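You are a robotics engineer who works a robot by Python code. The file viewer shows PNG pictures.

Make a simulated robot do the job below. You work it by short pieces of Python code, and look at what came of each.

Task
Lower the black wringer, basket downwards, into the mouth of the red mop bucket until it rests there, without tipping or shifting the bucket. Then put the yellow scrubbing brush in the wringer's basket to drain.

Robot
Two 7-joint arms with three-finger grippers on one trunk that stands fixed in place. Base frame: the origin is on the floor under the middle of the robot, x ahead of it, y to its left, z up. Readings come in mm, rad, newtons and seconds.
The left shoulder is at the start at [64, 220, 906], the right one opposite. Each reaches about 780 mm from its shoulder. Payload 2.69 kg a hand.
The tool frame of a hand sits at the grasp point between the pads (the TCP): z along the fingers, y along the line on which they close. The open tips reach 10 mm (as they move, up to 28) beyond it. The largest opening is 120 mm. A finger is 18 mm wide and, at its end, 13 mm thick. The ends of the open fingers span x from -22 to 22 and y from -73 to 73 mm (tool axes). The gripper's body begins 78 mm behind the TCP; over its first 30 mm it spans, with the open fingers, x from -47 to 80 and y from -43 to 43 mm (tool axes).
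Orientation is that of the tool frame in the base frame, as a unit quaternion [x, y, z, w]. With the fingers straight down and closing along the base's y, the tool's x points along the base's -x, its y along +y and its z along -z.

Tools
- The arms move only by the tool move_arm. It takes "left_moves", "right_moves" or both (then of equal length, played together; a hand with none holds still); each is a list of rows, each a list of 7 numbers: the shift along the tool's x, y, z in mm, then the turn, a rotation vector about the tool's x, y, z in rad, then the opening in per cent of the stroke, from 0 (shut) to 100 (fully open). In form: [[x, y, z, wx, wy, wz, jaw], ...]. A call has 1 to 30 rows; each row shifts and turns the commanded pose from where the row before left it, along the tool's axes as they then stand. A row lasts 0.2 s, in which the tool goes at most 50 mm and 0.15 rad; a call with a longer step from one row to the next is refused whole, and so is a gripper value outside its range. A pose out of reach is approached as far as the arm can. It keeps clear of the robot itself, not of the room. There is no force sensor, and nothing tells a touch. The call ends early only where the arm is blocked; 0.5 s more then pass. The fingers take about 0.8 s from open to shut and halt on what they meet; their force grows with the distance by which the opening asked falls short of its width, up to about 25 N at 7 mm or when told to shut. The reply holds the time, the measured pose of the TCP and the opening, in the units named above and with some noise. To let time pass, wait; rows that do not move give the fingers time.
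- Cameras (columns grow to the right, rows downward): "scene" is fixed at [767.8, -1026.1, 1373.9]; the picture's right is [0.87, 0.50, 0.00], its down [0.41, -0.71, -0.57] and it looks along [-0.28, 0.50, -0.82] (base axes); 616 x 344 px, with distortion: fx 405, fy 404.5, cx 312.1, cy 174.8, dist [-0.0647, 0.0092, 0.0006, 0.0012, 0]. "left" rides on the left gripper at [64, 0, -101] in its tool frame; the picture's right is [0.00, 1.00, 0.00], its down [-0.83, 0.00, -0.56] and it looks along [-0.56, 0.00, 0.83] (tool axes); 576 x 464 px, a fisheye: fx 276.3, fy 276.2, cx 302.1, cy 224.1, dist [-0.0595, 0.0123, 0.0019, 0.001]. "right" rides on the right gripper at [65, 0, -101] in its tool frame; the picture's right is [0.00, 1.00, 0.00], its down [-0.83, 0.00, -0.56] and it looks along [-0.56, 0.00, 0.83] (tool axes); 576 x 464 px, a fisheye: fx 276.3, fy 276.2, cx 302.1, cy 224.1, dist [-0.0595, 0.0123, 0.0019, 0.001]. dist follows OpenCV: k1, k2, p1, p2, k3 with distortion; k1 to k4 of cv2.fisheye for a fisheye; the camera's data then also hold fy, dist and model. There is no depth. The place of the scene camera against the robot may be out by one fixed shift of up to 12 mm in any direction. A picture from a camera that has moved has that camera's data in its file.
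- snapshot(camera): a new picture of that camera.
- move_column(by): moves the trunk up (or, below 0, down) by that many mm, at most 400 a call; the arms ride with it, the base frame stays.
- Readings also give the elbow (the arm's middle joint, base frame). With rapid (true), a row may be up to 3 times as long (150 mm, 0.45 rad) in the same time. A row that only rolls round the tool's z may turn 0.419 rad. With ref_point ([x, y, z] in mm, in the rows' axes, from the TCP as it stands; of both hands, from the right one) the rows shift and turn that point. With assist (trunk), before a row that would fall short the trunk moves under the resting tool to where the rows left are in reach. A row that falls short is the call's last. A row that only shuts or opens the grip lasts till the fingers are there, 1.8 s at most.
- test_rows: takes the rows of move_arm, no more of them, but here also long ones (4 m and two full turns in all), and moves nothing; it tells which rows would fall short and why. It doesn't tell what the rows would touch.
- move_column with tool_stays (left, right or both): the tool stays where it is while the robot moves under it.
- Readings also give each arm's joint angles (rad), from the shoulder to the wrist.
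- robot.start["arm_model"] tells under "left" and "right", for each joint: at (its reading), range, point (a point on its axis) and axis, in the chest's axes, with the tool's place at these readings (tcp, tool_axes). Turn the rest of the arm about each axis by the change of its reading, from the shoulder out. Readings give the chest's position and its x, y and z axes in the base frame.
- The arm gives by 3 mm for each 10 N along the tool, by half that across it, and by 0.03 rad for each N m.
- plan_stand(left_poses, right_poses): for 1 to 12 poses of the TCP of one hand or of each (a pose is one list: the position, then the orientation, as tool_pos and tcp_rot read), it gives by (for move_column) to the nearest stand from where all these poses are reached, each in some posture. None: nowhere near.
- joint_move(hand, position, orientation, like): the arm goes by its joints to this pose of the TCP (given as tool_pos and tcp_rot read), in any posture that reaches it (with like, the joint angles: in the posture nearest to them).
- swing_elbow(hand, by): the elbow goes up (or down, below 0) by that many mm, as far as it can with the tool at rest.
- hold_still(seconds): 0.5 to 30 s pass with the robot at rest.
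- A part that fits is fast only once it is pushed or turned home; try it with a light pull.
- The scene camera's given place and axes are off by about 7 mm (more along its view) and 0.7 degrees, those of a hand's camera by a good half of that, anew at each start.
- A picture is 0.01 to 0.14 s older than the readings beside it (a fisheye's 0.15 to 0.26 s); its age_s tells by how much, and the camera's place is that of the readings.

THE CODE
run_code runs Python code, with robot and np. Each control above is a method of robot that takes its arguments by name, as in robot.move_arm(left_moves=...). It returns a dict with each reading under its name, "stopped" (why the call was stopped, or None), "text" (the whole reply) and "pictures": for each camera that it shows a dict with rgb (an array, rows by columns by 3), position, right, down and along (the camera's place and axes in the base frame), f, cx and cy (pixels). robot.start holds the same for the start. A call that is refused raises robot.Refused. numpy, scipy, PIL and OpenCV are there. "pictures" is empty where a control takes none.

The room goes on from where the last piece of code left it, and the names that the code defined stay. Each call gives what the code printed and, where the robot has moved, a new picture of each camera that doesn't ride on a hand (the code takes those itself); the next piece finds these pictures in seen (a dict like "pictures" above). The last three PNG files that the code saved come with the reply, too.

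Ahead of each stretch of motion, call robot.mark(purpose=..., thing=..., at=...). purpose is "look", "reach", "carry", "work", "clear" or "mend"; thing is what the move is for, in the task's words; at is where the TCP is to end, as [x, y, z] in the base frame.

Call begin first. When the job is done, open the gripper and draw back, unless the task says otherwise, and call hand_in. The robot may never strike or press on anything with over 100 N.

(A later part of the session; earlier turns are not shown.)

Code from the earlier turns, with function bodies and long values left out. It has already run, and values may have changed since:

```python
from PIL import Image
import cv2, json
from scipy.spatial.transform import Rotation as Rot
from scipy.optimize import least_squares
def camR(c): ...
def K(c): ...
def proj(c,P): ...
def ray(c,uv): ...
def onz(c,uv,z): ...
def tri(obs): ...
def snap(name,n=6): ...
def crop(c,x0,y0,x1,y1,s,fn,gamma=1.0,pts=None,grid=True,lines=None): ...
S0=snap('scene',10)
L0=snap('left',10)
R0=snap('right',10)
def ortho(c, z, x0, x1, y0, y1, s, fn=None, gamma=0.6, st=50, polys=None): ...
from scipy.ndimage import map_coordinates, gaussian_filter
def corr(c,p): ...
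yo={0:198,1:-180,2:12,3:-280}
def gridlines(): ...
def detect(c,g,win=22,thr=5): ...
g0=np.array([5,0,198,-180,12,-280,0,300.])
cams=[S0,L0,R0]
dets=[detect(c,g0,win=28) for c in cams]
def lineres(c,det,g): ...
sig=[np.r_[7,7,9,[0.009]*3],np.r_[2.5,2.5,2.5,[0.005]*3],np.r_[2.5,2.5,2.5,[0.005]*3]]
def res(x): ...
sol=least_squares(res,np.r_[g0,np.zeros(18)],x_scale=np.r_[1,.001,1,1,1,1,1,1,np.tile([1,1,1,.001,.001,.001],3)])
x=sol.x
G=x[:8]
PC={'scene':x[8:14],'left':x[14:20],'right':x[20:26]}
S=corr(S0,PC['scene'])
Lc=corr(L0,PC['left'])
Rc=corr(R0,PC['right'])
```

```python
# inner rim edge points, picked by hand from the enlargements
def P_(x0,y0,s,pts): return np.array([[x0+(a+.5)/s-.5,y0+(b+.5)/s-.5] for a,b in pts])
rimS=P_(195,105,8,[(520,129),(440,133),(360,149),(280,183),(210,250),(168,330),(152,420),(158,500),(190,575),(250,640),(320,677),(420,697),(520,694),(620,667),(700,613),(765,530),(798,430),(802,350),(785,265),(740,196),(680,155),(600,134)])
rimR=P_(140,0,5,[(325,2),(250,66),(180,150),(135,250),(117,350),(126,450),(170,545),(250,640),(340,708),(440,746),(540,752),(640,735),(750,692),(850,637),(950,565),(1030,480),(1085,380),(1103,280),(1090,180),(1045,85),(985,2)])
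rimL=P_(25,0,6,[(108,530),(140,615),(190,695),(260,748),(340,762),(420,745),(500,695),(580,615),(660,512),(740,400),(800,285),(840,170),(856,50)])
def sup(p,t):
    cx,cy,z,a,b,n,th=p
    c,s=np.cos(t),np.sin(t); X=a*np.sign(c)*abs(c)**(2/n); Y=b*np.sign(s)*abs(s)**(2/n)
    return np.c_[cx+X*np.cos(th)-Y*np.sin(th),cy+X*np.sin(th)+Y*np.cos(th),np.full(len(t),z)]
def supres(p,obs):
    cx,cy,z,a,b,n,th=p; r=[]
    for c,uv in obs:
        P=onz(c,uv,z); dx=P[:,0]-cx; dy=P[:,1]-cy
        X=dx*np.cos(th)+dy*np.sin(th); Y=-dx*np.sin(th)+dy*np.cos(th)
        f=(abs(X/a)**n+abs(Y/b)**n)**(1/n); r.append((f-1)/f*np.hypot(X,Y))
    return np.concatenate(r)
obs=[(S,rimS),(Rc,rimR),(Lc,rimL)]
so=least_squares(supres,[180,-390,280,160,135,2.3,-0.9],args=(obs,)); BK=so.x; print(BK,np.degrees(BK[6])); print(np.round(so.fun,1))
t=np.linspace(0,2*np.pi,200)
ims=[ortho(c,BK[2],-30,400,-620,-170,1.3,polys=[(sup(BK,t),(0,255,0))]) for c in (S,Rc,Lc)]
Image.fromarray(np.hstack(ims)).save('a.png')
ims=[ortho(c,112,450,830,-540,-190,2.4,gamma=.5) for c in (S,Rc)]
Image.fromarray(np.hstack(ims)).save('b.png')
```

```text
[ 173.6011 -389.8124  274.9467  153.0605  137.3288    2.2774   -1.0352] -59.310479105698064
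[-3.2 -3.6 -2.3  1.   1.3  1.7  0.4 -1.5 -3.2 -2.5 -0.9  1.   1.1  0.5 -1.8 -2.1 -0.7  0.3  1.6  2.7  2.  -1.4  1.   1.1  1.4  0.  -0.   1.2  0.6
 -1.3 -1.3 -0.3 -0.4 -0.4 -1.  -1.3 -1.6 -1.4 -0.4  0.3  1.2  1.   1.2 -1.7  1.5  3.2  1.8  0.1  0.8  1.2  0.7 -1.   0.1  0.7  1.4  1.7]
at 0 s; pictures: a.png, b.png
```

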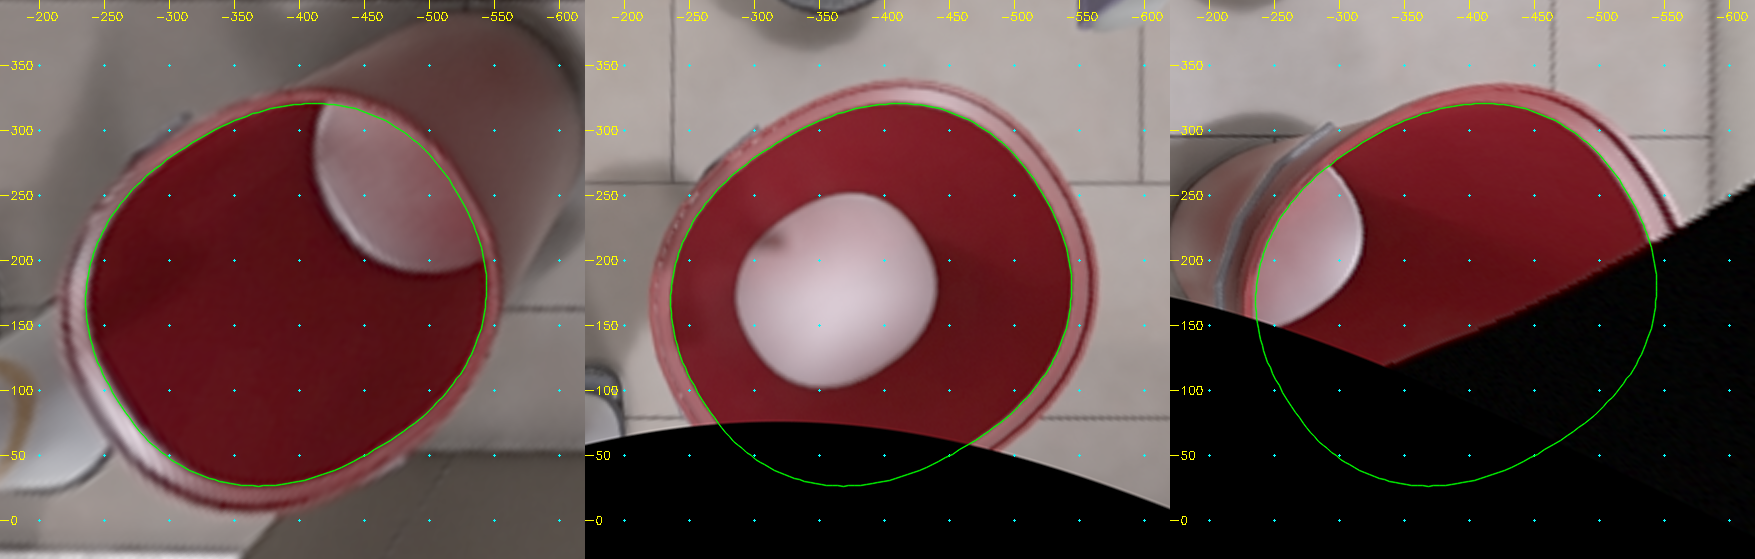

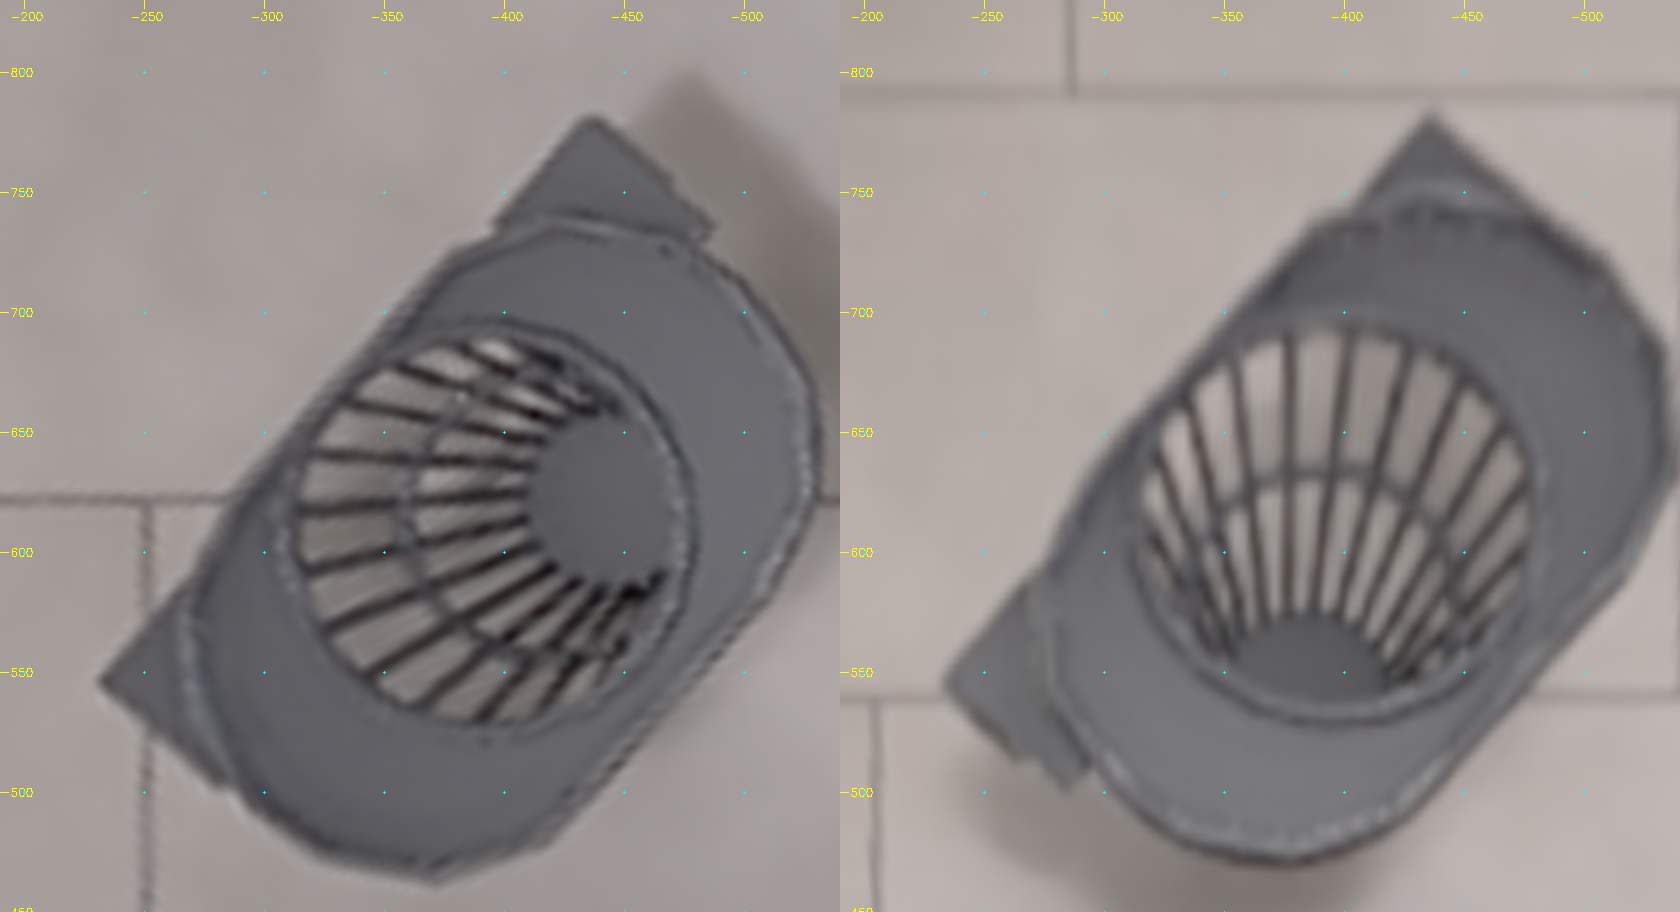

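```python
def plane(c,O,eu,ev,u0,u1,v0,v1,s,gamma=.5,st=20,polys=None,lo=0,hi=1):
    # image right = +u, up = +v
    W=int((u1-u0)*s); H=int((v1-v0)*s)
    us=u0+(np.arange(W)+.5)/s; vs=v1-(np.arange(H)+.5)/s
    V,U=np.meshgrid(vs,us,indexing='ij')
    P=np.array(O)+U.reshape(-1,1)*np.array(eu)+V.reshape(-1,1)*np.array(ev)
    if c['model']=='fisheye': uv=proj(c,P)
    else:
        Xc=(P-c['position'])@camR(c).T; x=Xc[:,0]/Xc[:,2]; y=Xc[:,1]/Xc[:,2]; r2=x*x+y*y; d=c['dist']
        rad=1+d[0]*r2+d[1]*r2*r2
        uv=np.c_[c['f']*(x*rad+2*d[2]*x*y+d[3]*(r2+2*x*x))+c['cx'],c['fy']*(y*rad+d[2]*(r2+2*y*y)+2*d[3]*x*y)+c['cy']]
    im=cv2.remap((np.clip((c['rgb']/255.-lo)/(hi-lo),0,1)**gamma*255).astype(np.float32),uv[:,0].reshape(H,W).astype(np.float32),uv[:,1].reshape(H,W).astype(np.float32),cv2.INTER_CUBIC)
    im=np.clip(im,0,255).astype(np.uint8).copy()
    if st:
        for v in range(int(np.ceil(v0/st))*st,int(v1),st):
            a=int((v1-v)*s); cv2.putText(im,str(v),(2,a+4),0,0.38,(255,255,0),1)
            for u in range(int(np.ceil(u0/st))*st,int(u1),st): cv2.circle(im,(int((u-u0)*s),a),1,(0,255,255),-1)
        for u in range(int(np.ceil(u0/st))*st,int(u1),st): cv2.putText(im,str(u),(int((u-u0)*s)-12,12),0,0.38,(255,255,0),1)
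    if polys:
        for p,col in polys: cv2.polylines(im,[np.round(np.c_[(p[:,0]-u0)*s,(v1-p[:,1])*s]).astype(np.int32)],False,col,1,cv2.LINE_AA)
    return im
eu=np.array([781.9-545.0,-435.9+230.1,0]); print(np.linalg.norm(eu)); eu/=np.linalg.norm(eu); ev=np.cross([0,0,1],eu); print(eu,ev)
Wc=np.array([610,-393,0.])
for z,fn in((112,'a.png'),(124,'b.png')):
    Image.fromarray(np.vstack([plane(c,Wc+[0,0,z],eu,ev,-180,180,-115,115,2.2,gamma=.7,hi=.45) for c in (S,Rc,Lc)])).save(fn)
def quat(yaw,tilt=None):
    # fingers down; tool y along base direction yaw+90deg
    return (Rot.from_euler('z',yaw)*Rot.from_quat([0,1,0,0]))
for P in ([668,-327,110],[552,-459,110]):
  for yaw in(-41,139):
    try: print(P,yaw,robot.plan_stand(right_poses=[P+list(quat(np.radians(yaw)).as_quat())])['text'])
    except Exception as e: print(e)
```

```text
313.80766402368187
[ 0.7549 -0.6558  0.    ] [ 0.6558  0.7549 -0.    ]
[668, -327, 110] -41 by: None
[668, -327, 110] 139 by: None
[552, -459, 110] -41 by: None
[552, -459, 110] 139 by: None
at 0 s; pictures: scene, a.png, b.png
```

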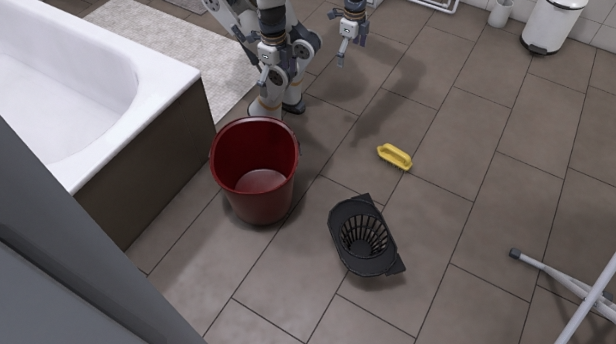

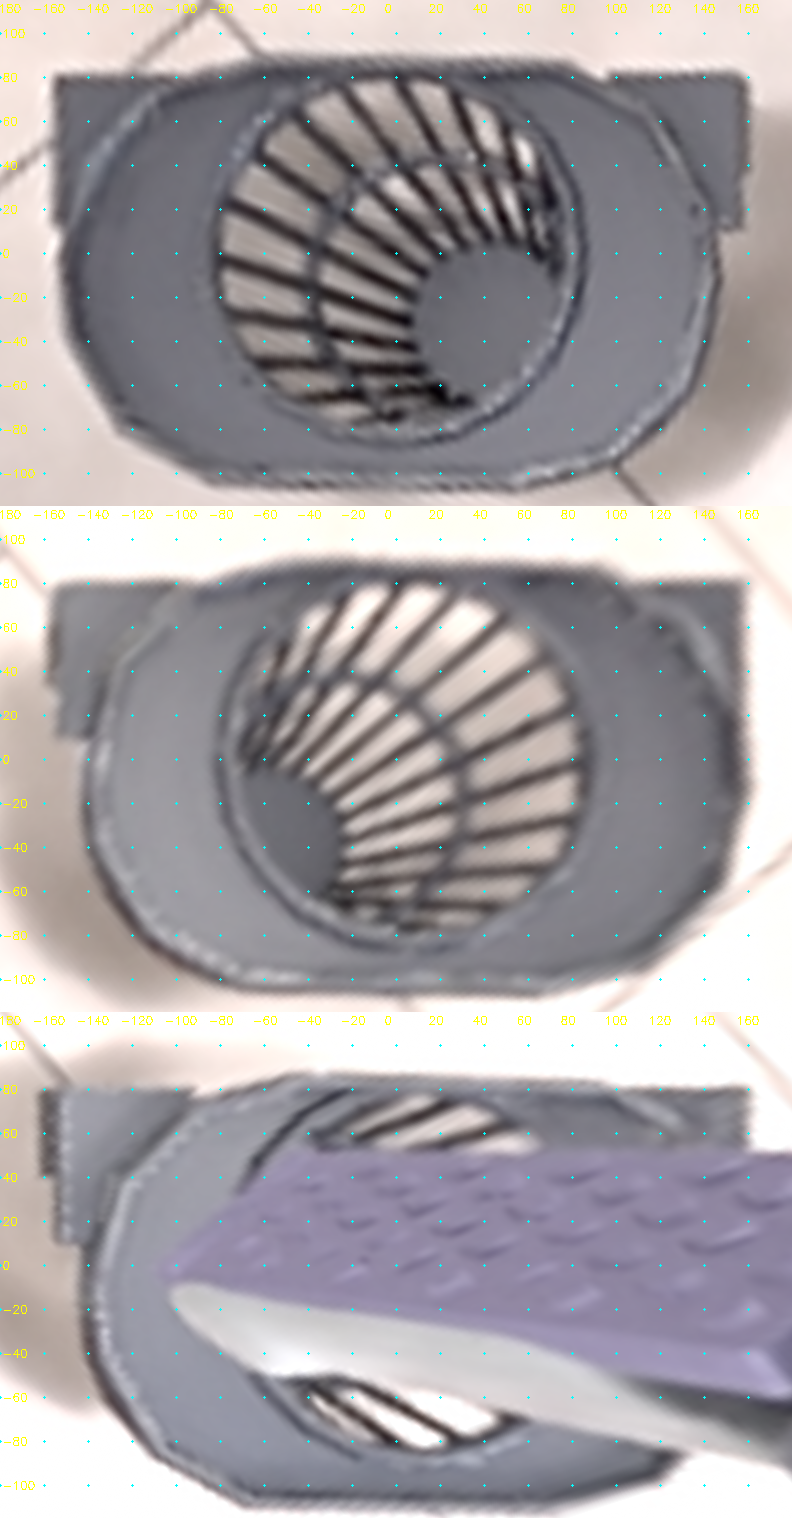

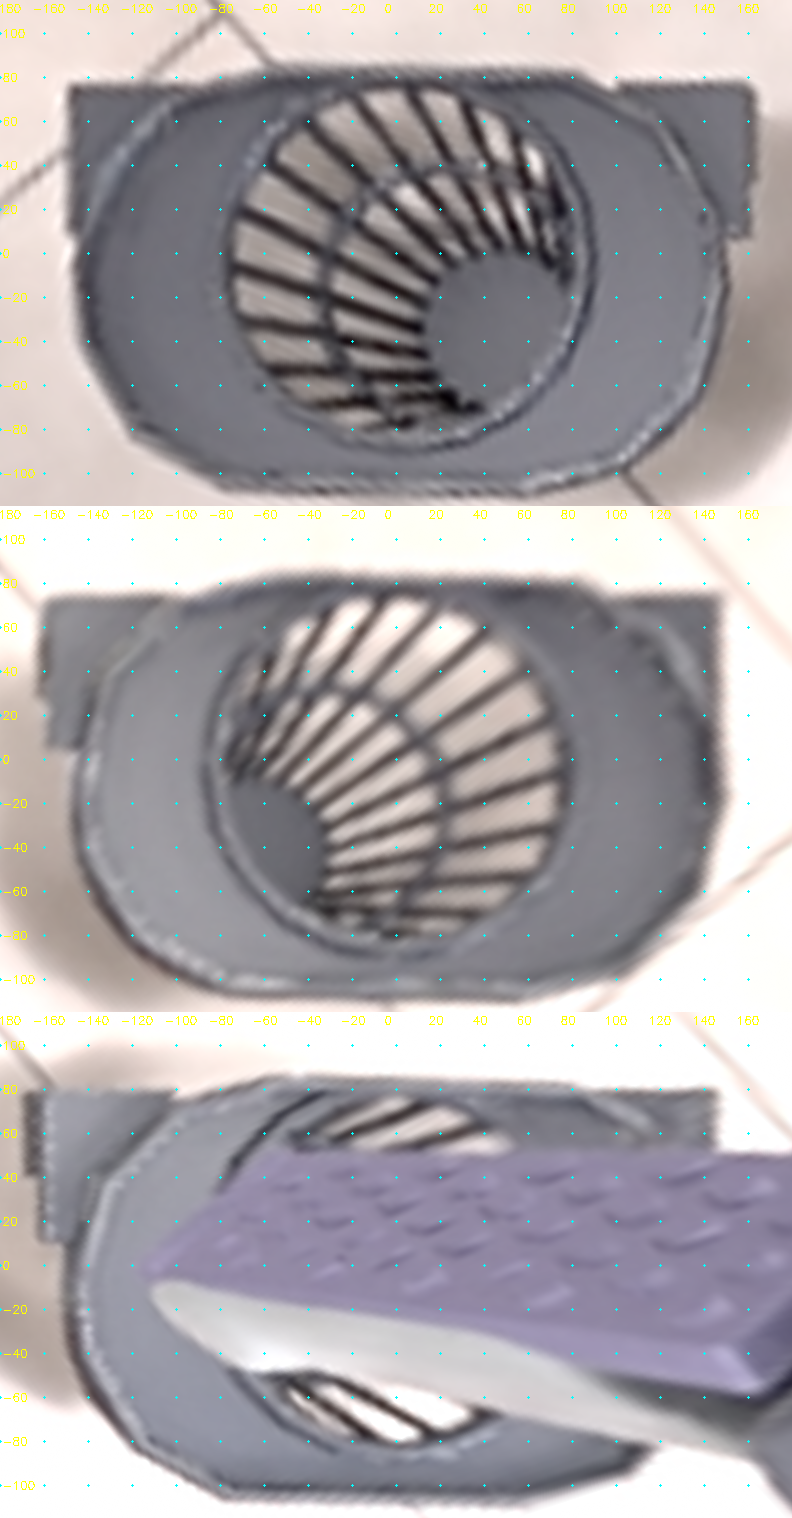

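```python
import time
def ps(hand,poses):
    try:
        r=robot.plan_stand(**{hand+'_poses':[list(map(float,P))+list(map(float,R.as_quat())) for P,R in poses]})
        return r.get('by',r['text'])
    except robot.Refused as e: return 'ref '+str(e)
def frame(z,y):
    z=np.array(z,float); z/=np.linalg.norm(z); y=np.array(y,float); y-=z*(y@z); y/=np.linalg.norm(y)
    return Rot.from_matrix(np.c_[np.cross(y,z),y,z])
up=np.array([0,0,1.])
t0=time.time()
for x in (400,450,500,550,600):
    print(x,[ps('right',[([x,-300,110],frame(-up,[0,1,0]))]), ps('left',[([x,50,55],frame(-up,[0,1,0]))])])
print(time.time()-t0)
for name,P in (('far',Wc+ev*82+up*105),('near',Wc-ev*90+up*105)):
    for au in (0,20,35,50):
        row=[]
        for av in (-20,0,20):
            z=-up+eu*np.tan(np.radians(au))+ev*np.tan(np.radians(av))
            row.append([ps('right',[(P,frame(z,s*ev))]) for s in(1,-1)])
        print(name,au,row)
```

```text
400 [-200.0, None]
450 [-200.0, None]
500 [None, None]
550 [None, None]
600 [None, None]
1.7692592144012451
far 0 [[None, None], [None, None], [None, None]]
far 20 [[None, None], [None, None], [None, None]]
far 35 [[None, None], [None, None], [None, None]]
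far 50 [[None, None], [None, None], [None, None]]
near 0 [[None, None], [None, None], [None, None]]
near 20 [[None, None], [None, None], [None, None]]
near 35 [[None, None], [None, None], [None, None]]
near 50 [[None, None], [None, None], [None, None]]
at 0 s; pictures: scene
```

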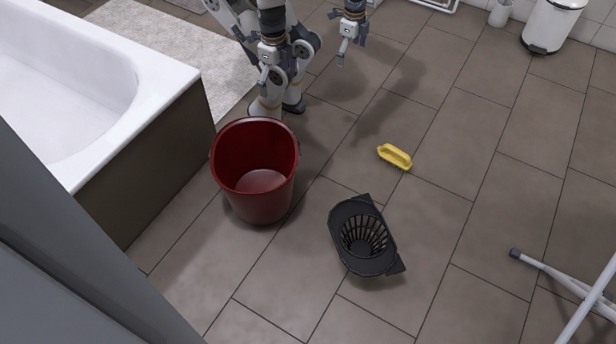

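```python
st=robot.start
def pose(r,h): return np.array(r[h+'_tool_pos'],float),Rot.from_quat(r[h+'_tcp_rot'])
def row(p0,R0_,p1,R1,j): return list(map(float,np.r_[R0_.inv().apply(p1-p0),(R0_.inv()*R1).as_rotvec(),j]))
pR,RR=pose(st,'right'); pL,RL=pose(st,'left')
for P,z,y in ((Wc+ev*82+up*105,-up,ev),(Wc+ev*82+up*105,-up+eu*.7,ev),(Wc-ev*90+up*105,-up,ev),(Wc-ev*90+up*105,-up+eu*.7,ev),(Wc-eu*110+up*105,-up,eu),(Wc-eu*110+up*105,-up,-eu)):
    r=robot.test_rows(right_moves=[row(pR,RR,P,frame(z,y),60)]); print(P,z,y,'\n',r['text'])
r=robot.test_rows(left_moves=[row(pL,RL,np.array([545,45,55.]),frame(-up,[0,1,0]),60)]); print(r['text'])
r=robot.test_rows(left_moves=[row(pL,RL,np.array([545,45,55.]),frame([.6,0,-1],[0,1,0]),60)]); print(r['text'])
print(r.keys())
```

```text
[ 663.7769 -331.0965  105.    ] [-0. -0. -1.] [ 0.6558  0.7549 -0.    ] 
 right hand would fall short: row 1 (row 1: the arm is stretched; short by 287.0 mm and 0.332 rad; no clear posture reaches the last pose from here; with assist the robot looks for a place from which the rows are in reach)
[ 663.7769 -331.0965  105.    ] [ 0.5284 -0.4591 -1.    ] [ 0.6558  0.7549 -0.    ] 
 right hand would fall short: row 1 (row 1: the arm is stretched; short by 241.0 mm and 0.349 rad; no clear posture reaches the last pose from here; with assist the robot looks for a place from which the rows are in reach)
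[ 550.9766 -460.9429  105.    ] [-0. -0. -1.] [ 0.6558  0.7549 -0.    ] 
 right hand would fall short: row 1 (row 1: the arm is stretched; short by 238.0 mm and 0.297 rad; no clear posture reaches the last pose from here; with assist the robot looks for a place from which the rows are in reach)
[ 550.9766 -460.9429  105.    ] [ 0.5284 -0.4591 -1.    ] [ 0.6558  0.7549 -0.    ] 
 right hand would fall short: row 1 (row 1: the arm is stretched; short by 192.0 mm and 0.297 rad; the last pose is in reach with the trunk moved by -250.0 mm; with assist the robot looks for a place from which the rows are in reach)
[ 526.9587 -320.8603  105.    ] [-0. -0. -1.] [ 0.7549 -0.6558  0.    ] 
 right hand would fall short: row 1 (row 1: the arm is stretched; short by 193.0 mm and 0.785 rad; the last pose is in reach with the trunk moved by -250.0 mm; with assist the robot looks for a place from which the rows are in reach)
[ 526.9587 -320.8603  105.    ] [-0. -0. -1.] [-0.7549  0.6558 -0.    ] 
 right hand would fall short: row 1 (row 1: the arm is stretched; short by 193.0 mm and 0.297 rad; the last pose is in reach with the trunk moved by -250.0 mm; with assist the robot looks for a place from which the rows are in reach)
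left hand would fall short: row 1 (row 1: the arm is stretched; short by 298.0 mm and 0.0 rad; no clear posture reaches the last pose from here; with assist the robot looks for a place from which the rows are in reach)
left hand would fall short: row 1 (row 1: the arm is stretched; short by 258.0 mm and 0.262 rad; the last pose is in reach with the trunk moved by -250.0 mm; with assist the robot looks for a place from which the rows are in reach)
dict_keys(['stopped', 'text', 'left hand would fall short', 'pictures'])
at 0 s; pictures: scene
```

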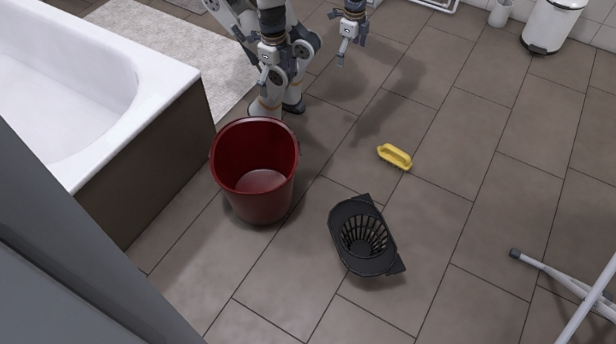

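```python
print('knee R',tri([(S,(276.3,76.5)),(Rc,(459.5,19))]))
print('knee L',tri([(S,(301.5,50.3)),(Rc,(545,62))]))
print('tub floor',onz(S,[(216,133),(124,251)],0))
for z in(500,550,600): print(z,onz(S,[(200,72),(72,195)],z))
crop(S,365,132,425,182,16,'a.png',.8)
crop(Lc,305,135,375,220,11,'b.png',1.5)
crop(Rc,395,165,445,235,12,'c.png',1.0)
AM=robot.start['arm_model']
def fk(h,q,chestP,chestR,full=False):
    m=AM[h]; Rm=np.eye(3); t=np.zeros(3); pts=[]
    for i in range(7):
        a=np.array(m['axis'][i]); a=a/np.linalg.norm(a); p=np.array(m['point'][i])
        pts.append(Rm@p+t)
        Ri=Rot.from_rotvec(a*(q[i]-m['at'][i])).as_matrix()
        t=t+Rm@(p-Ri@p); Rm=Rm@Ri
    P=chestP+chestR@(Rm@np.array(m['tcp'])+t); Ro=chestR@Rm@np.array(m['tool_axes']).T
    if full: return P,Rot.from_matrix(Ro),[chestP+chestR@p for p in pts]
    return P,Rot.from_matrix(Ro)
def chest(r): return np.array(r['chest position'],float),np.array(r['chest axes'],float).T
for h in('left','right'):
    P,Ro,pts=fk(h,st[h+'_joint angles'],*chest(st),full=True); print(P,Ro.as_quat(),np.array(pts))
```

```text
knee R (array([  96.0934, -128.8521,  380.9914]), [2.2, 2.2])
knee L (array([105.6259,  31.1547, 390.8403]), [1.9, 1.9])
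tub floor [[-188.351  -223.5154    0.    ]
 [-128.7187 -846.2586    0.    ]]
500 [[ -43.7994 -340.1338  500.    ]
 [ -31.0654 -868.9099  500.    ]]
550 [[   2.9434 -379.5441  550.    ]
 [  14.9396 -877.6833  550.    ]]
600 [[  49.6862 -418.9544  600.    ]
 [  60.9446 -886.4566  600.    ]]
[341.2489 -47.3999 534.8928] [-0.0006  1.     -0.0003  0.0009] [[ 64.212  154.6    905.624 ]
 [ 64.212  220.6    905.624 ]
 [151.2717 221.5044 898.024 ]
 [353.5852 197.8149 868.4775]
 [368.4311 117.418  829.5681]
 [340.908  -47.2819 755.3095]
 [340.9909 -47.2864 700.2954]]
[ 246.7622 -322.5351  590.1945] [-0.0001  1.      0.0001  0.0008] [[  64.212  -153.8     905.624 ]
 [  64.212  -219.8     905.624 ]
 [ 119.7024 -253.4847  964.1477]
 [ 265.7162 -341.2423 1079.5542]
 [ 275.9456 -344.6473  989.6481]
 [ 246.4087 -322.5735  810.6112]
 [ 246.4948 -322.5889  755.5971]]
at 0 s; pictures: a.png, b.png, c.png
```

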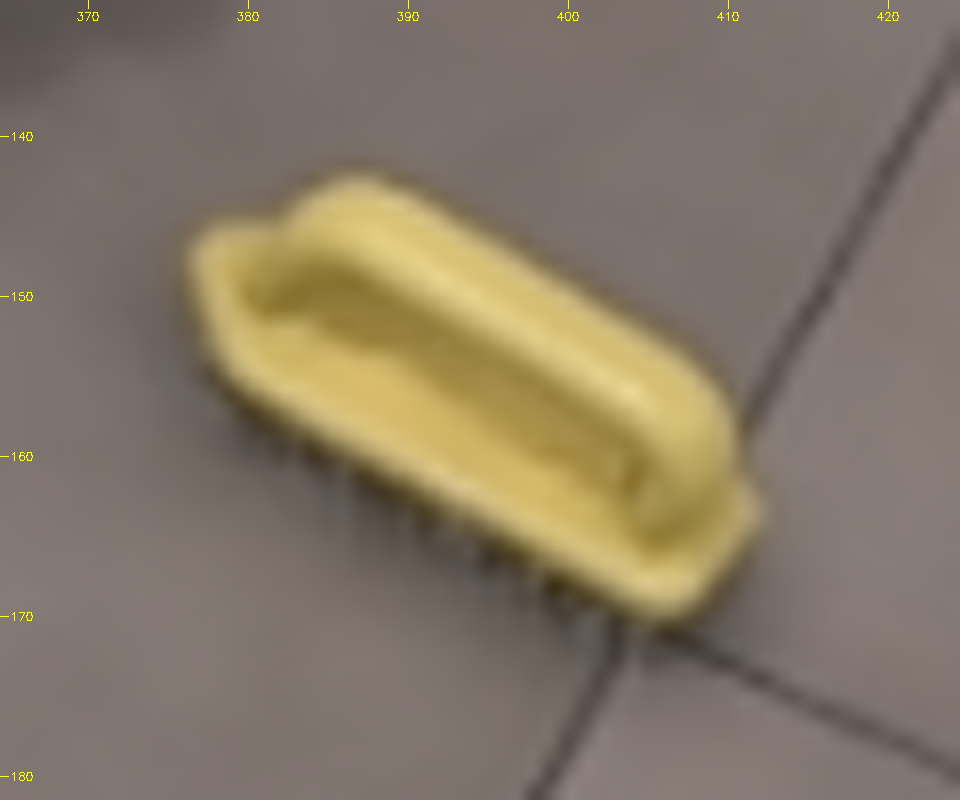

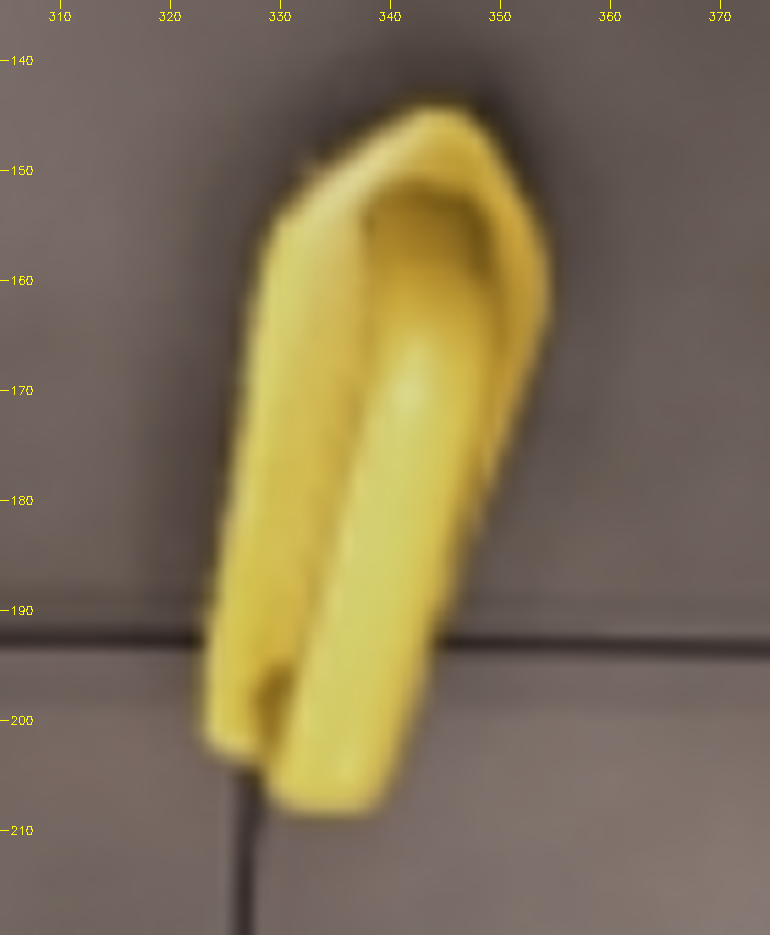

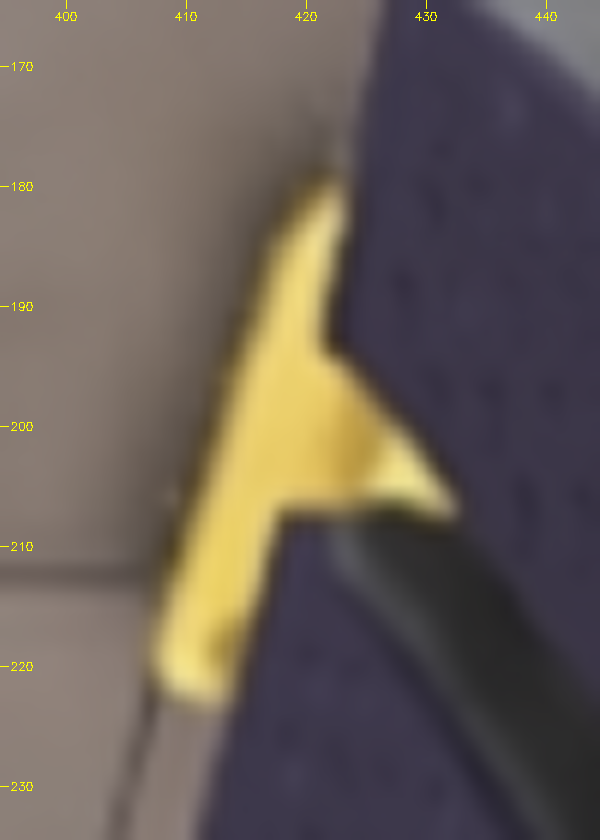

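```python
print('tip',tri([(S,(377,146.7)),(Lc,(344.3,145))]))
print('nr',tri([(S,(379,154.8)),(Lc,(329.8,155))]))
print('fr',tri([(S,(406,169.3)),(Lc,(323.8,202)),(Rc,(408.3,221))]))
print('h near top',tri([(S,(386.3,144.8)),(Lc,(342,170))]))
print('h far top',tri([(S,(406.5,155.3)),(Lc,(334.3,206))]))
for z,fn in((32,'a.png'),(62,'b.png')):
    Image.fromarray(np.hstack([ortho(c,z,430,650,-30,110,4,gamma=1,st=20) for c in (S,Lc)])).save(fn)
def tr(h,P,R,r=None,j=60):
    p0,R0_=pose(r or st,h)
    return robot.test_rows(**{h+'_moves':[row(p0,R0_,np.array(P,float),R,j)]})['text']
import re
def brief(t):
    m=re.search(r'trunk moved by (-?[\d.]+)',t)
    return m.group(1) if m else ('-' if 'no clear' in t else t[-150:])
for name,P in (('far',Wc+ev*82+up*112),('far-30',Wc+ev*80-eu*30+up*112),('near',Wc-ev*92+up*110)):
    for au in (0,10,20,30,45):
        print(name,au,[brief(tr('right',P,frame(-up+eu*np.tan(np.radians(au))+ev*np.tan(np.radians(av)),ev))) for av in(0,14,25)])
for a in (0,15,30,45):
    print('brush',a,[brief(tr(h,[530,45,58],frame([np.sin(np.radians(a)),0,-np.cos(np.radians(a))],[0,1,0]))) for h in('left','right')])
```

```text
tip (array([465.6761,  42.3722,  35.3281]), [0.3, 0.3])
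nr (array([491.3683,   9.6528,  33.4799]), [1.1, 1.1])
fr (array([617.4693,  -0.0708,  32.7843]), [1.8, 1.4, 0.4])
h near top (array([506.2235,  32.024 ,  85.7282]), [1.9, 1.9])
h far top (array([597.5236,  21.0055,  87.9529]), [0.2, 0.2])
far 0 ['-', '-', '-']
far 10 ['-', '-', '-']
far 20 ['-', '-', '-']
far 30 ['-', '-250.0', '-250.0']
far 45 ['-', '-250.0', '-250.0']
far-30 0 ['-', '-', '-']
far-30 10 ['-', '-', '-']
far-30 20 ['-', '-250.0', '-250.0']
far-30 30 ['-250.0', '-250.0', '-250.0']
far-30 45 ['-250.0', '-250.0', '-250.0']
near 0 ['-', '-', '-']
near 10 ['-250.0', '-250.0', '-250.0']
near 20 ['-250.0', '-250.0', '-250.0']
near 30 ['-250.0', '-250.0', '-250.0']
near 45 ['-250.0', '-250.0', '-250.0']
brush 0 ['-', '-']
brush 15 ['-250.0', '-']
brush 30 ['-250.0', '-']
brush 45 ['-250.0', '-']
at 0 s; pictures: scene, a.png, b.png
```

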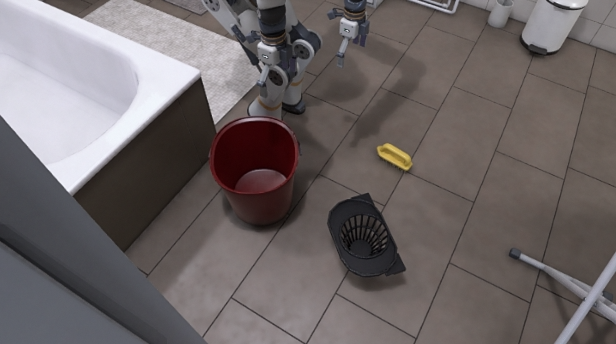

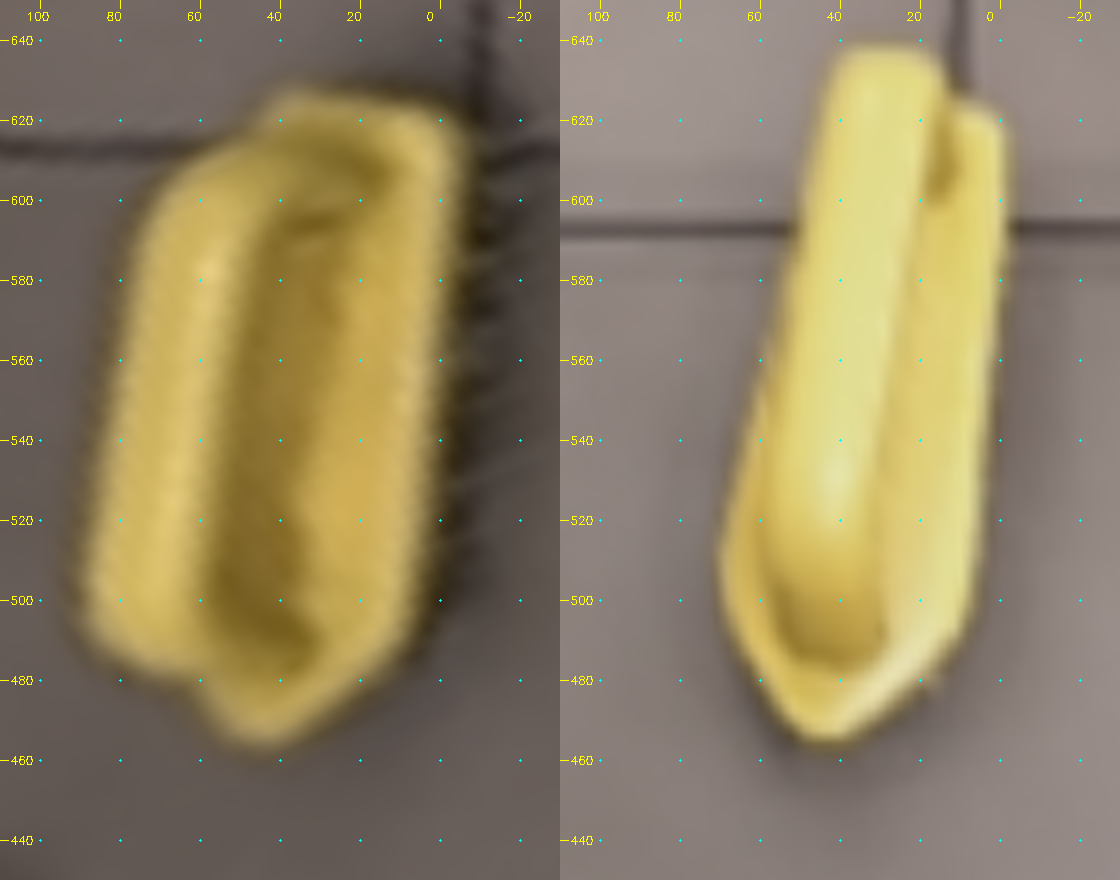

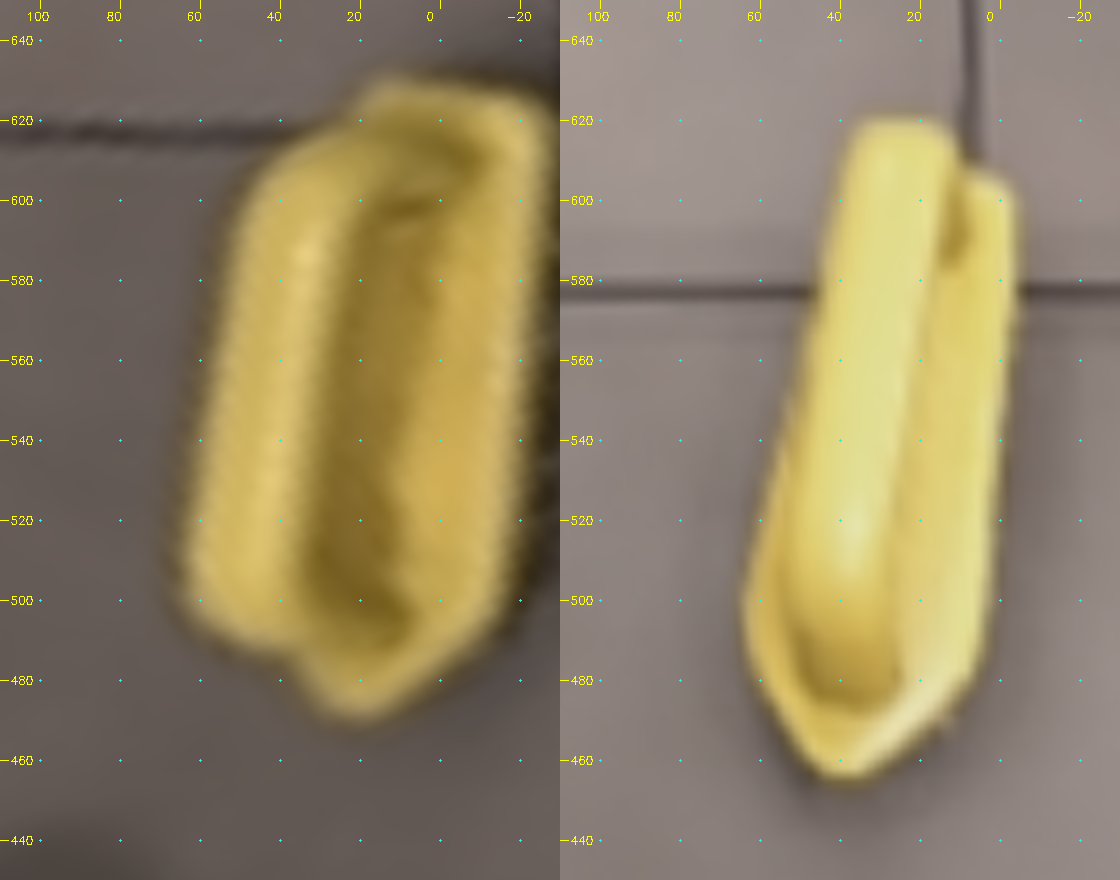

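```python
eb=np.array([160,-21,0.]); eb/=np.linalg.norm(eb); nb=np.cross(up,eb)
for a in (25,35,45):
    print('brush',a,[[brief(tr(h,[x,36-(x-510)*.13,74],frame(eb*np.sin(np.radians(a))-up*np.cos(np.radians(a)),nb))) for x in(505,520,540)] for h in('left','right')])
for a in (15,35,50):
    f=np.array([0,-np.sin(np.radians(a)),-np.cos(np.radians(a))])
    print('left over basket',a,[ps('left',[([186,-405,350],frame(f,[np.cos(w),np.sin(w),0]))]) for w in np.radians([0,90,180,270])])
bl=np.array([np.cos(np.radians(-57)),np.sin(np.radians(-57)),0]); bs=np.cross(up,bl)
Bc=np.array([174,-390,0.])
for au in(0,10,20):
    Rg=frame(-up+bs*np.tan(np.radians(au))-bl*np.tan(np.radians(14)),-bl)
    print('place',au,[ps('right',[(Bc+bl*114+up*z,Rg)]) for z in(285,420)],ps('right',[(Bc+bl*114+up*z,Rg) for z in(285,420)]))
# outer rim outline
outS=P_(195,105,8,[(530,88),(420,95),(300,128),(200,200),(140,300),(113,420),(122,510),(165,605),(240,675),(330,707),(440,717),(560,706),(660,668),(750,595),(808,500),(830,400),(822,300),(790,215),(720,135),(630,98)])
outR=P_(140,0,5,[(265,2),(170,92),(100,210),(66,360),(80,490),(145,612),(230,705),(330,772),(440,802),(530,807),(640,787),(760,740),(860,688),(1025,568),(1100,470),(1148,350),(1158,250),(1135,140),(1085,45)])
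outL=P_(25,0,6,[(75,600),(120,680),(180,755),(250,803),(320,816),(400,800),(480,755),(560,682)])
so=least_squares(supres,[174,-390,280,168,152,2.3,-1],args=([(S,outS),(Rc,outR),(Lc,outL)],)); BO=so.x; print(BO,np.degrees(BO[6])); print(np.round(so.fun,1))
Image.fromarray(np.hstack([plane(c,Bc+up*BO[2],bs,-bl,-190,190,-200,200,2.2,gamma=.7) for c in (S,Rc)])).save('a.png')
```

```text
brush 25 [['-250.0', '-250.0', '-250.0'], ['-', '-', '-']]
brush 35 [['-250.0', '-250.0', '-250.0'], ['-', '-', '-']]
brush 45 [['-250.0', '-250.0', '-250.0'], ['-', '-', '-']]
left over basket 15 [None, None, None, None]
left over basket 35 [None, None, None, None]
left over basket 50 [None, None, None, None]
place 0 [-200.0, -100.0] -200.0
place 10 [-200.0, -100.0] -200.0
place 20 [-200.0, -100.0] -200.0
[ 173.4163 -390.556   284.5324  168.6872  150.0028    2.2635   -1.0132] -58.05243103995177
[-2.  -2.9 -0.6  1.   0.7  1.4 -0.4 -0.6  0.9  0.1 -0.1  0.1 -0.8 -1.8 -1.2  0.1 -0.8 -0.7  1.9  0.4 -1.6  0.4 -0.3 -0.8  0.9  0.8  0.3  1.1  0.5
  1.1  0.4 -0.4  0.2  1.   0.3 -0.   0.7  1.2  1.1  0.9 -0.3 -0.7 -0.6 -1.  -0.6  0.3  0.7]
at 0 s; pictures: scene, a.png
```

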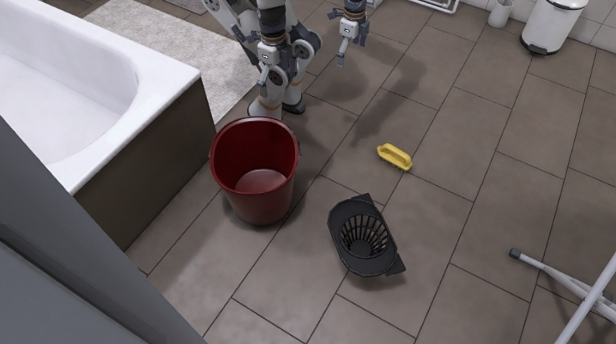

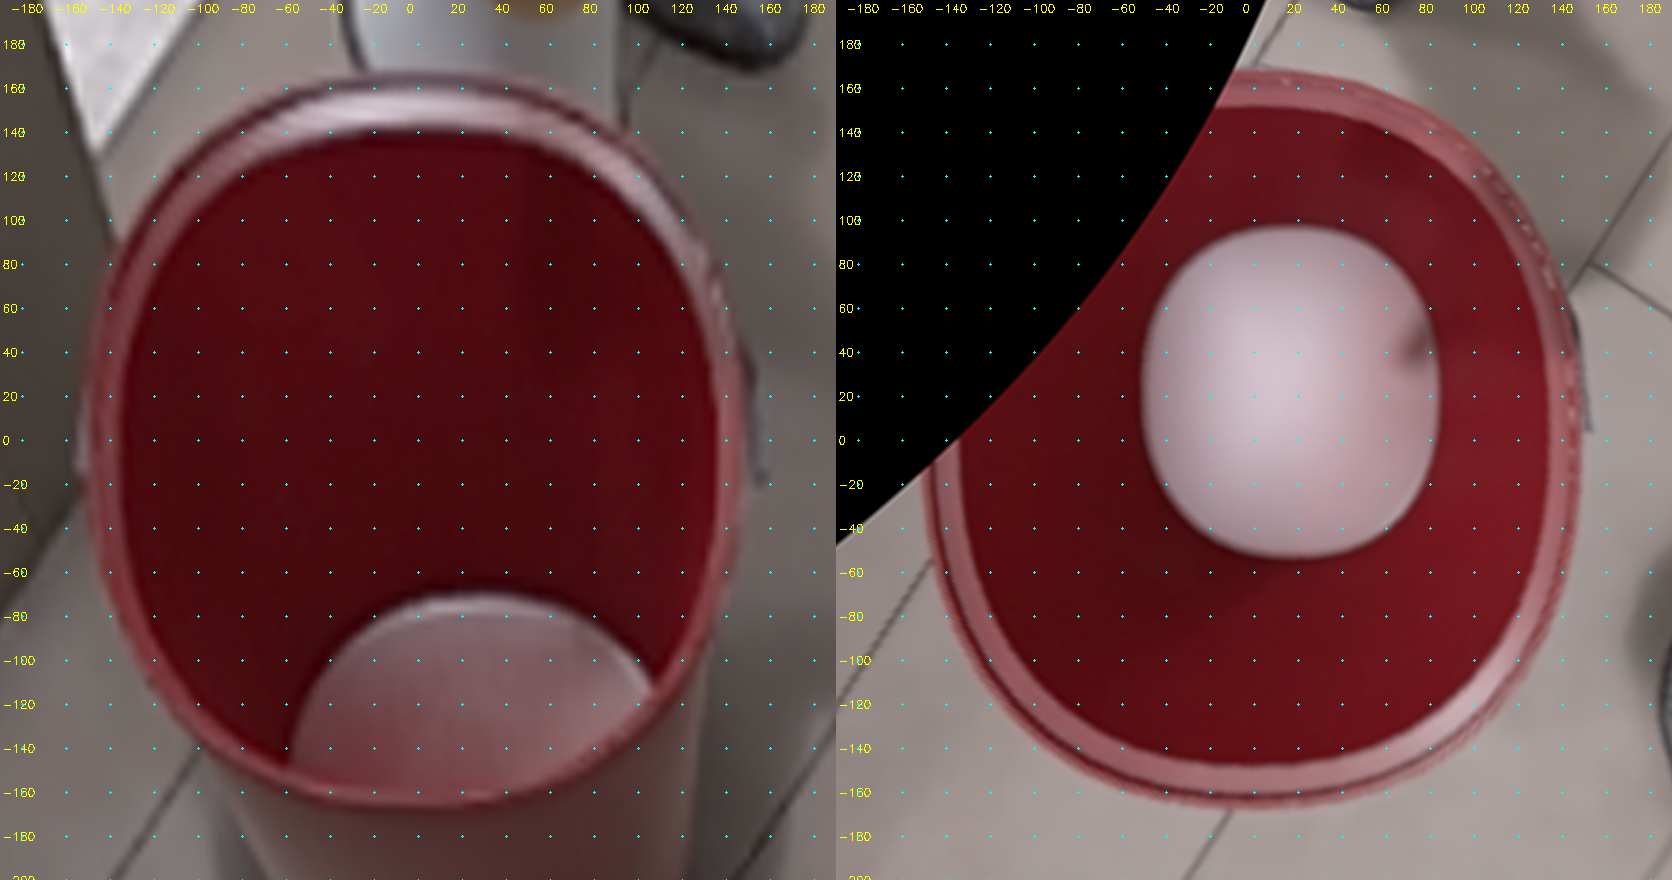

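```python
t0=time.time()
for a in (25,40,55):
    for s in (0,15,30):
        f=eb*np.tan(np.radians(a))+nb*np.tan(np.radians(s))-up
        print('R brush',a,s,[brief(tr('right',[x,35-(x-510)*.13,76],frame(f,sg*nb))) for x in(500,525) for sg in (1,-1)])
for a in (30,50,65):
  for z in (340,400):
    f=np.array([-.1,-np.sin(np.radians(a)),-np.cos(np.radians(a))])
    print('L basket',a,z,[brief(tr('left',[195,-375,z],frame(f,[np.cos(w),np.sin(w),0]))) for w in np.radians([0,90,180,270])])
print(time.time()-t0)
```

```text
R brush 25 0 ['-', '-', '-', '-']
R brush 25 15 ['-', '-', '-250.0', '-250.0']
R brush 25 30 ['-250.0', '-250.0', '-250.0', '-250.0']
R brush 40 0 ['-', '-', '-', '-']
R brush 40 15 ['-', '-', '-', '-']
R brush 40 30 ['-', '-', '-', '-']
R brush 55 0 ['-', '-', '-', '-']
R brush 55 15 ['-', '-', '-', '-']
R brush 55 30 ['-', '-', '-', '-']
L basket 30 340 ['-', '-', '-', '-']
L basket 30 400 ['-', '-', '-', '-']
L basket 50 340 ['-', '-', '-', '-']
L basket 50 400 ['-', '-', '-', '-']
L basket 65 340 ['-200.0', '-200.0', '-200.0', '-200.0']
L basket 65 400 ['-150.0', '-150.0', '-150.0', '-150.0']
35.867857694625854
at 0 s; pictures: scene
```

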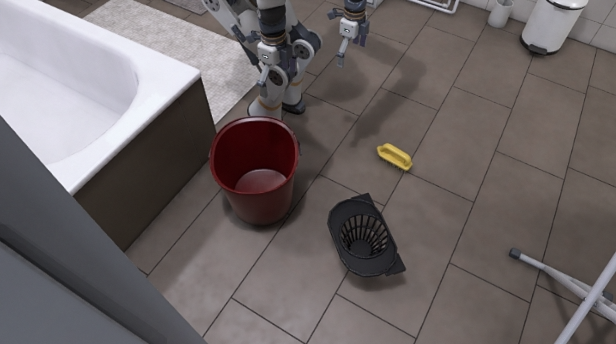

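```python
from scipy.spatial.transform import Slerp
from scipy.interpolate import CubicSpline, PchipInterpolator
def path(way,n=None,vmax=42.,wmax=.125,ease=True):
    # way: list of (P,R,jaw); smooth path through them, eased at both ends
    P=np.array([w[0] for w in way],float); Rs=Rot.concatenate([w[1] for w in way]); J=np.array([w[2] for w in way],float)
    d=[max(np.linalg.norm(P[i+1]-P[i])/vmax,(Rs[i].inv()*Rs[i+1]).magnitude()/wmax,1e-3) for i in range(len(way)-1)]
    s=np.r_[0,np.cumsum(d)]; T=s[-1]
    fp=PchipInterpolator(s,P); fr=Slerp(s,Rs)
    if n is None: n=int(np.ceil(T+(1.5 if ease else 0)))
    while True:
        w=np.ones(n)
        if ease and n>2: w[0]=.55; w[-1]=.45
        if ease and n>5: w[-2]=.8
        ss=np.clip(np.cumsum(w)/w.sum()*T,0,T)
        out=[(fp(t),fr(t),float(np.interp(t,s,J))) for t in ss]
        rows=torows(way[0],out); a=np.array(rows)
        if np.linalg.norm(a[:,:3],axis=1).max()<49.5 and np.linalg.norm(a[:,3:6],axis=1).max()<.148: return rows,out
        n+=1
def torows(w0,out):
    rows=[]; p,R=w0[0],w0[1]
    for P,Rn,j in out: rows.append(row(np.array(p,float),R,P,Rn,j)); p,R=P,Rn
    return rows
def show(r):
    print(r['text'] if len(r['text'])<1500 else r['text'][:1500]); print('stopped',r['stopped'])
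def lean(eu_,ev_,au,av): return frame(-up+eu_*np.tan(np.radians(au))+ev_*np.tan(np.radians(av)),ev_)
Rg=lean(eu,ev,12,14); fg=Rg.as_matrix()[:,2]
Pg=Wc+eu*2-ev*92+up*110
Pa=Pg-fg*140+up*277; print(Pa)
rowsR,_=path([(pR,RR,100),(Pa,Rg,60)])
rowsL,_=path([(pL,RL,100),(np.array([340,210,533.]),RL,100)],n=len(rowsR))
print(len(rowsR),len(rowsL),robot.test_rows(left_moves=rowsL,right_moves=rowsR)['text'])
```

```text
[ 508.0725 -470.2601  520.0413]
9 9 every row is in reach
at 0 s; pictures: scene
```

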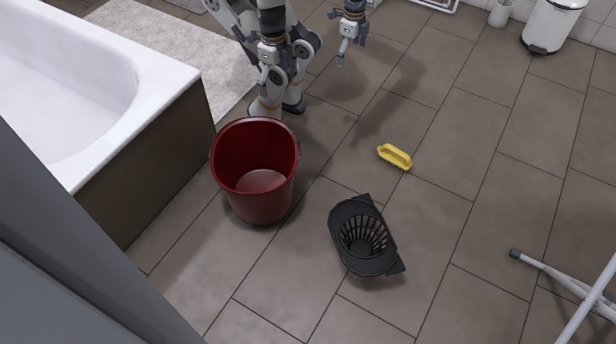

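```python
robot.mark(purpose='reach',thing='black wringer',at=[float(v) for v in Pa])
r=robot.move_arm(left_moves=rowsL,right_moves=rowsR); show(r)
R1raw=snap('right',8); R1=corr(R1raw,PC['right'])
crop(R1,0,0,576,464,2,'a.png',.7)
```

```text
time_s: 2.4
left_tool_pos: [341.3, 211.5, 535.2]
left_tcp_rot: [0.0, 1.0, -0.003, 0.001]
left_finger_gap: 119.8
left_joint angles: [2.267, 0.841, 0.817, 2.166, 1.241, 0.983, -1.751]
left_elbow: [275.6, 424.5, 910.4]
right_tool_pos: [509.0, -469.9, 520.0]
right_tcp_rot: [0.332, 0.93, 0.076, 0.136]
right_finger_gap: 71.4
right_joint angles: [2.416, 0.639, -0.077, 1.225, 0.374, -0.375, -0.293]
right_elbow: [293.8, -392.3, 940.5]
left joints allow a turn about the tool's z of: [4.363, -4.887]
right joints allow a turn about the tool's z of: [3.84, -3.665]
trunk travel left (down, up): [-277.0, 161.0]
chest position: [47.0, 0.6, 914.0]
chest axes: [[0.844, 0.0001, -0.5364], [-0.0001, 1.0, 0.0], [0.5364, 0.0, 0.844]]
stopped None
at 2 s; pictures: scene, a.png
```

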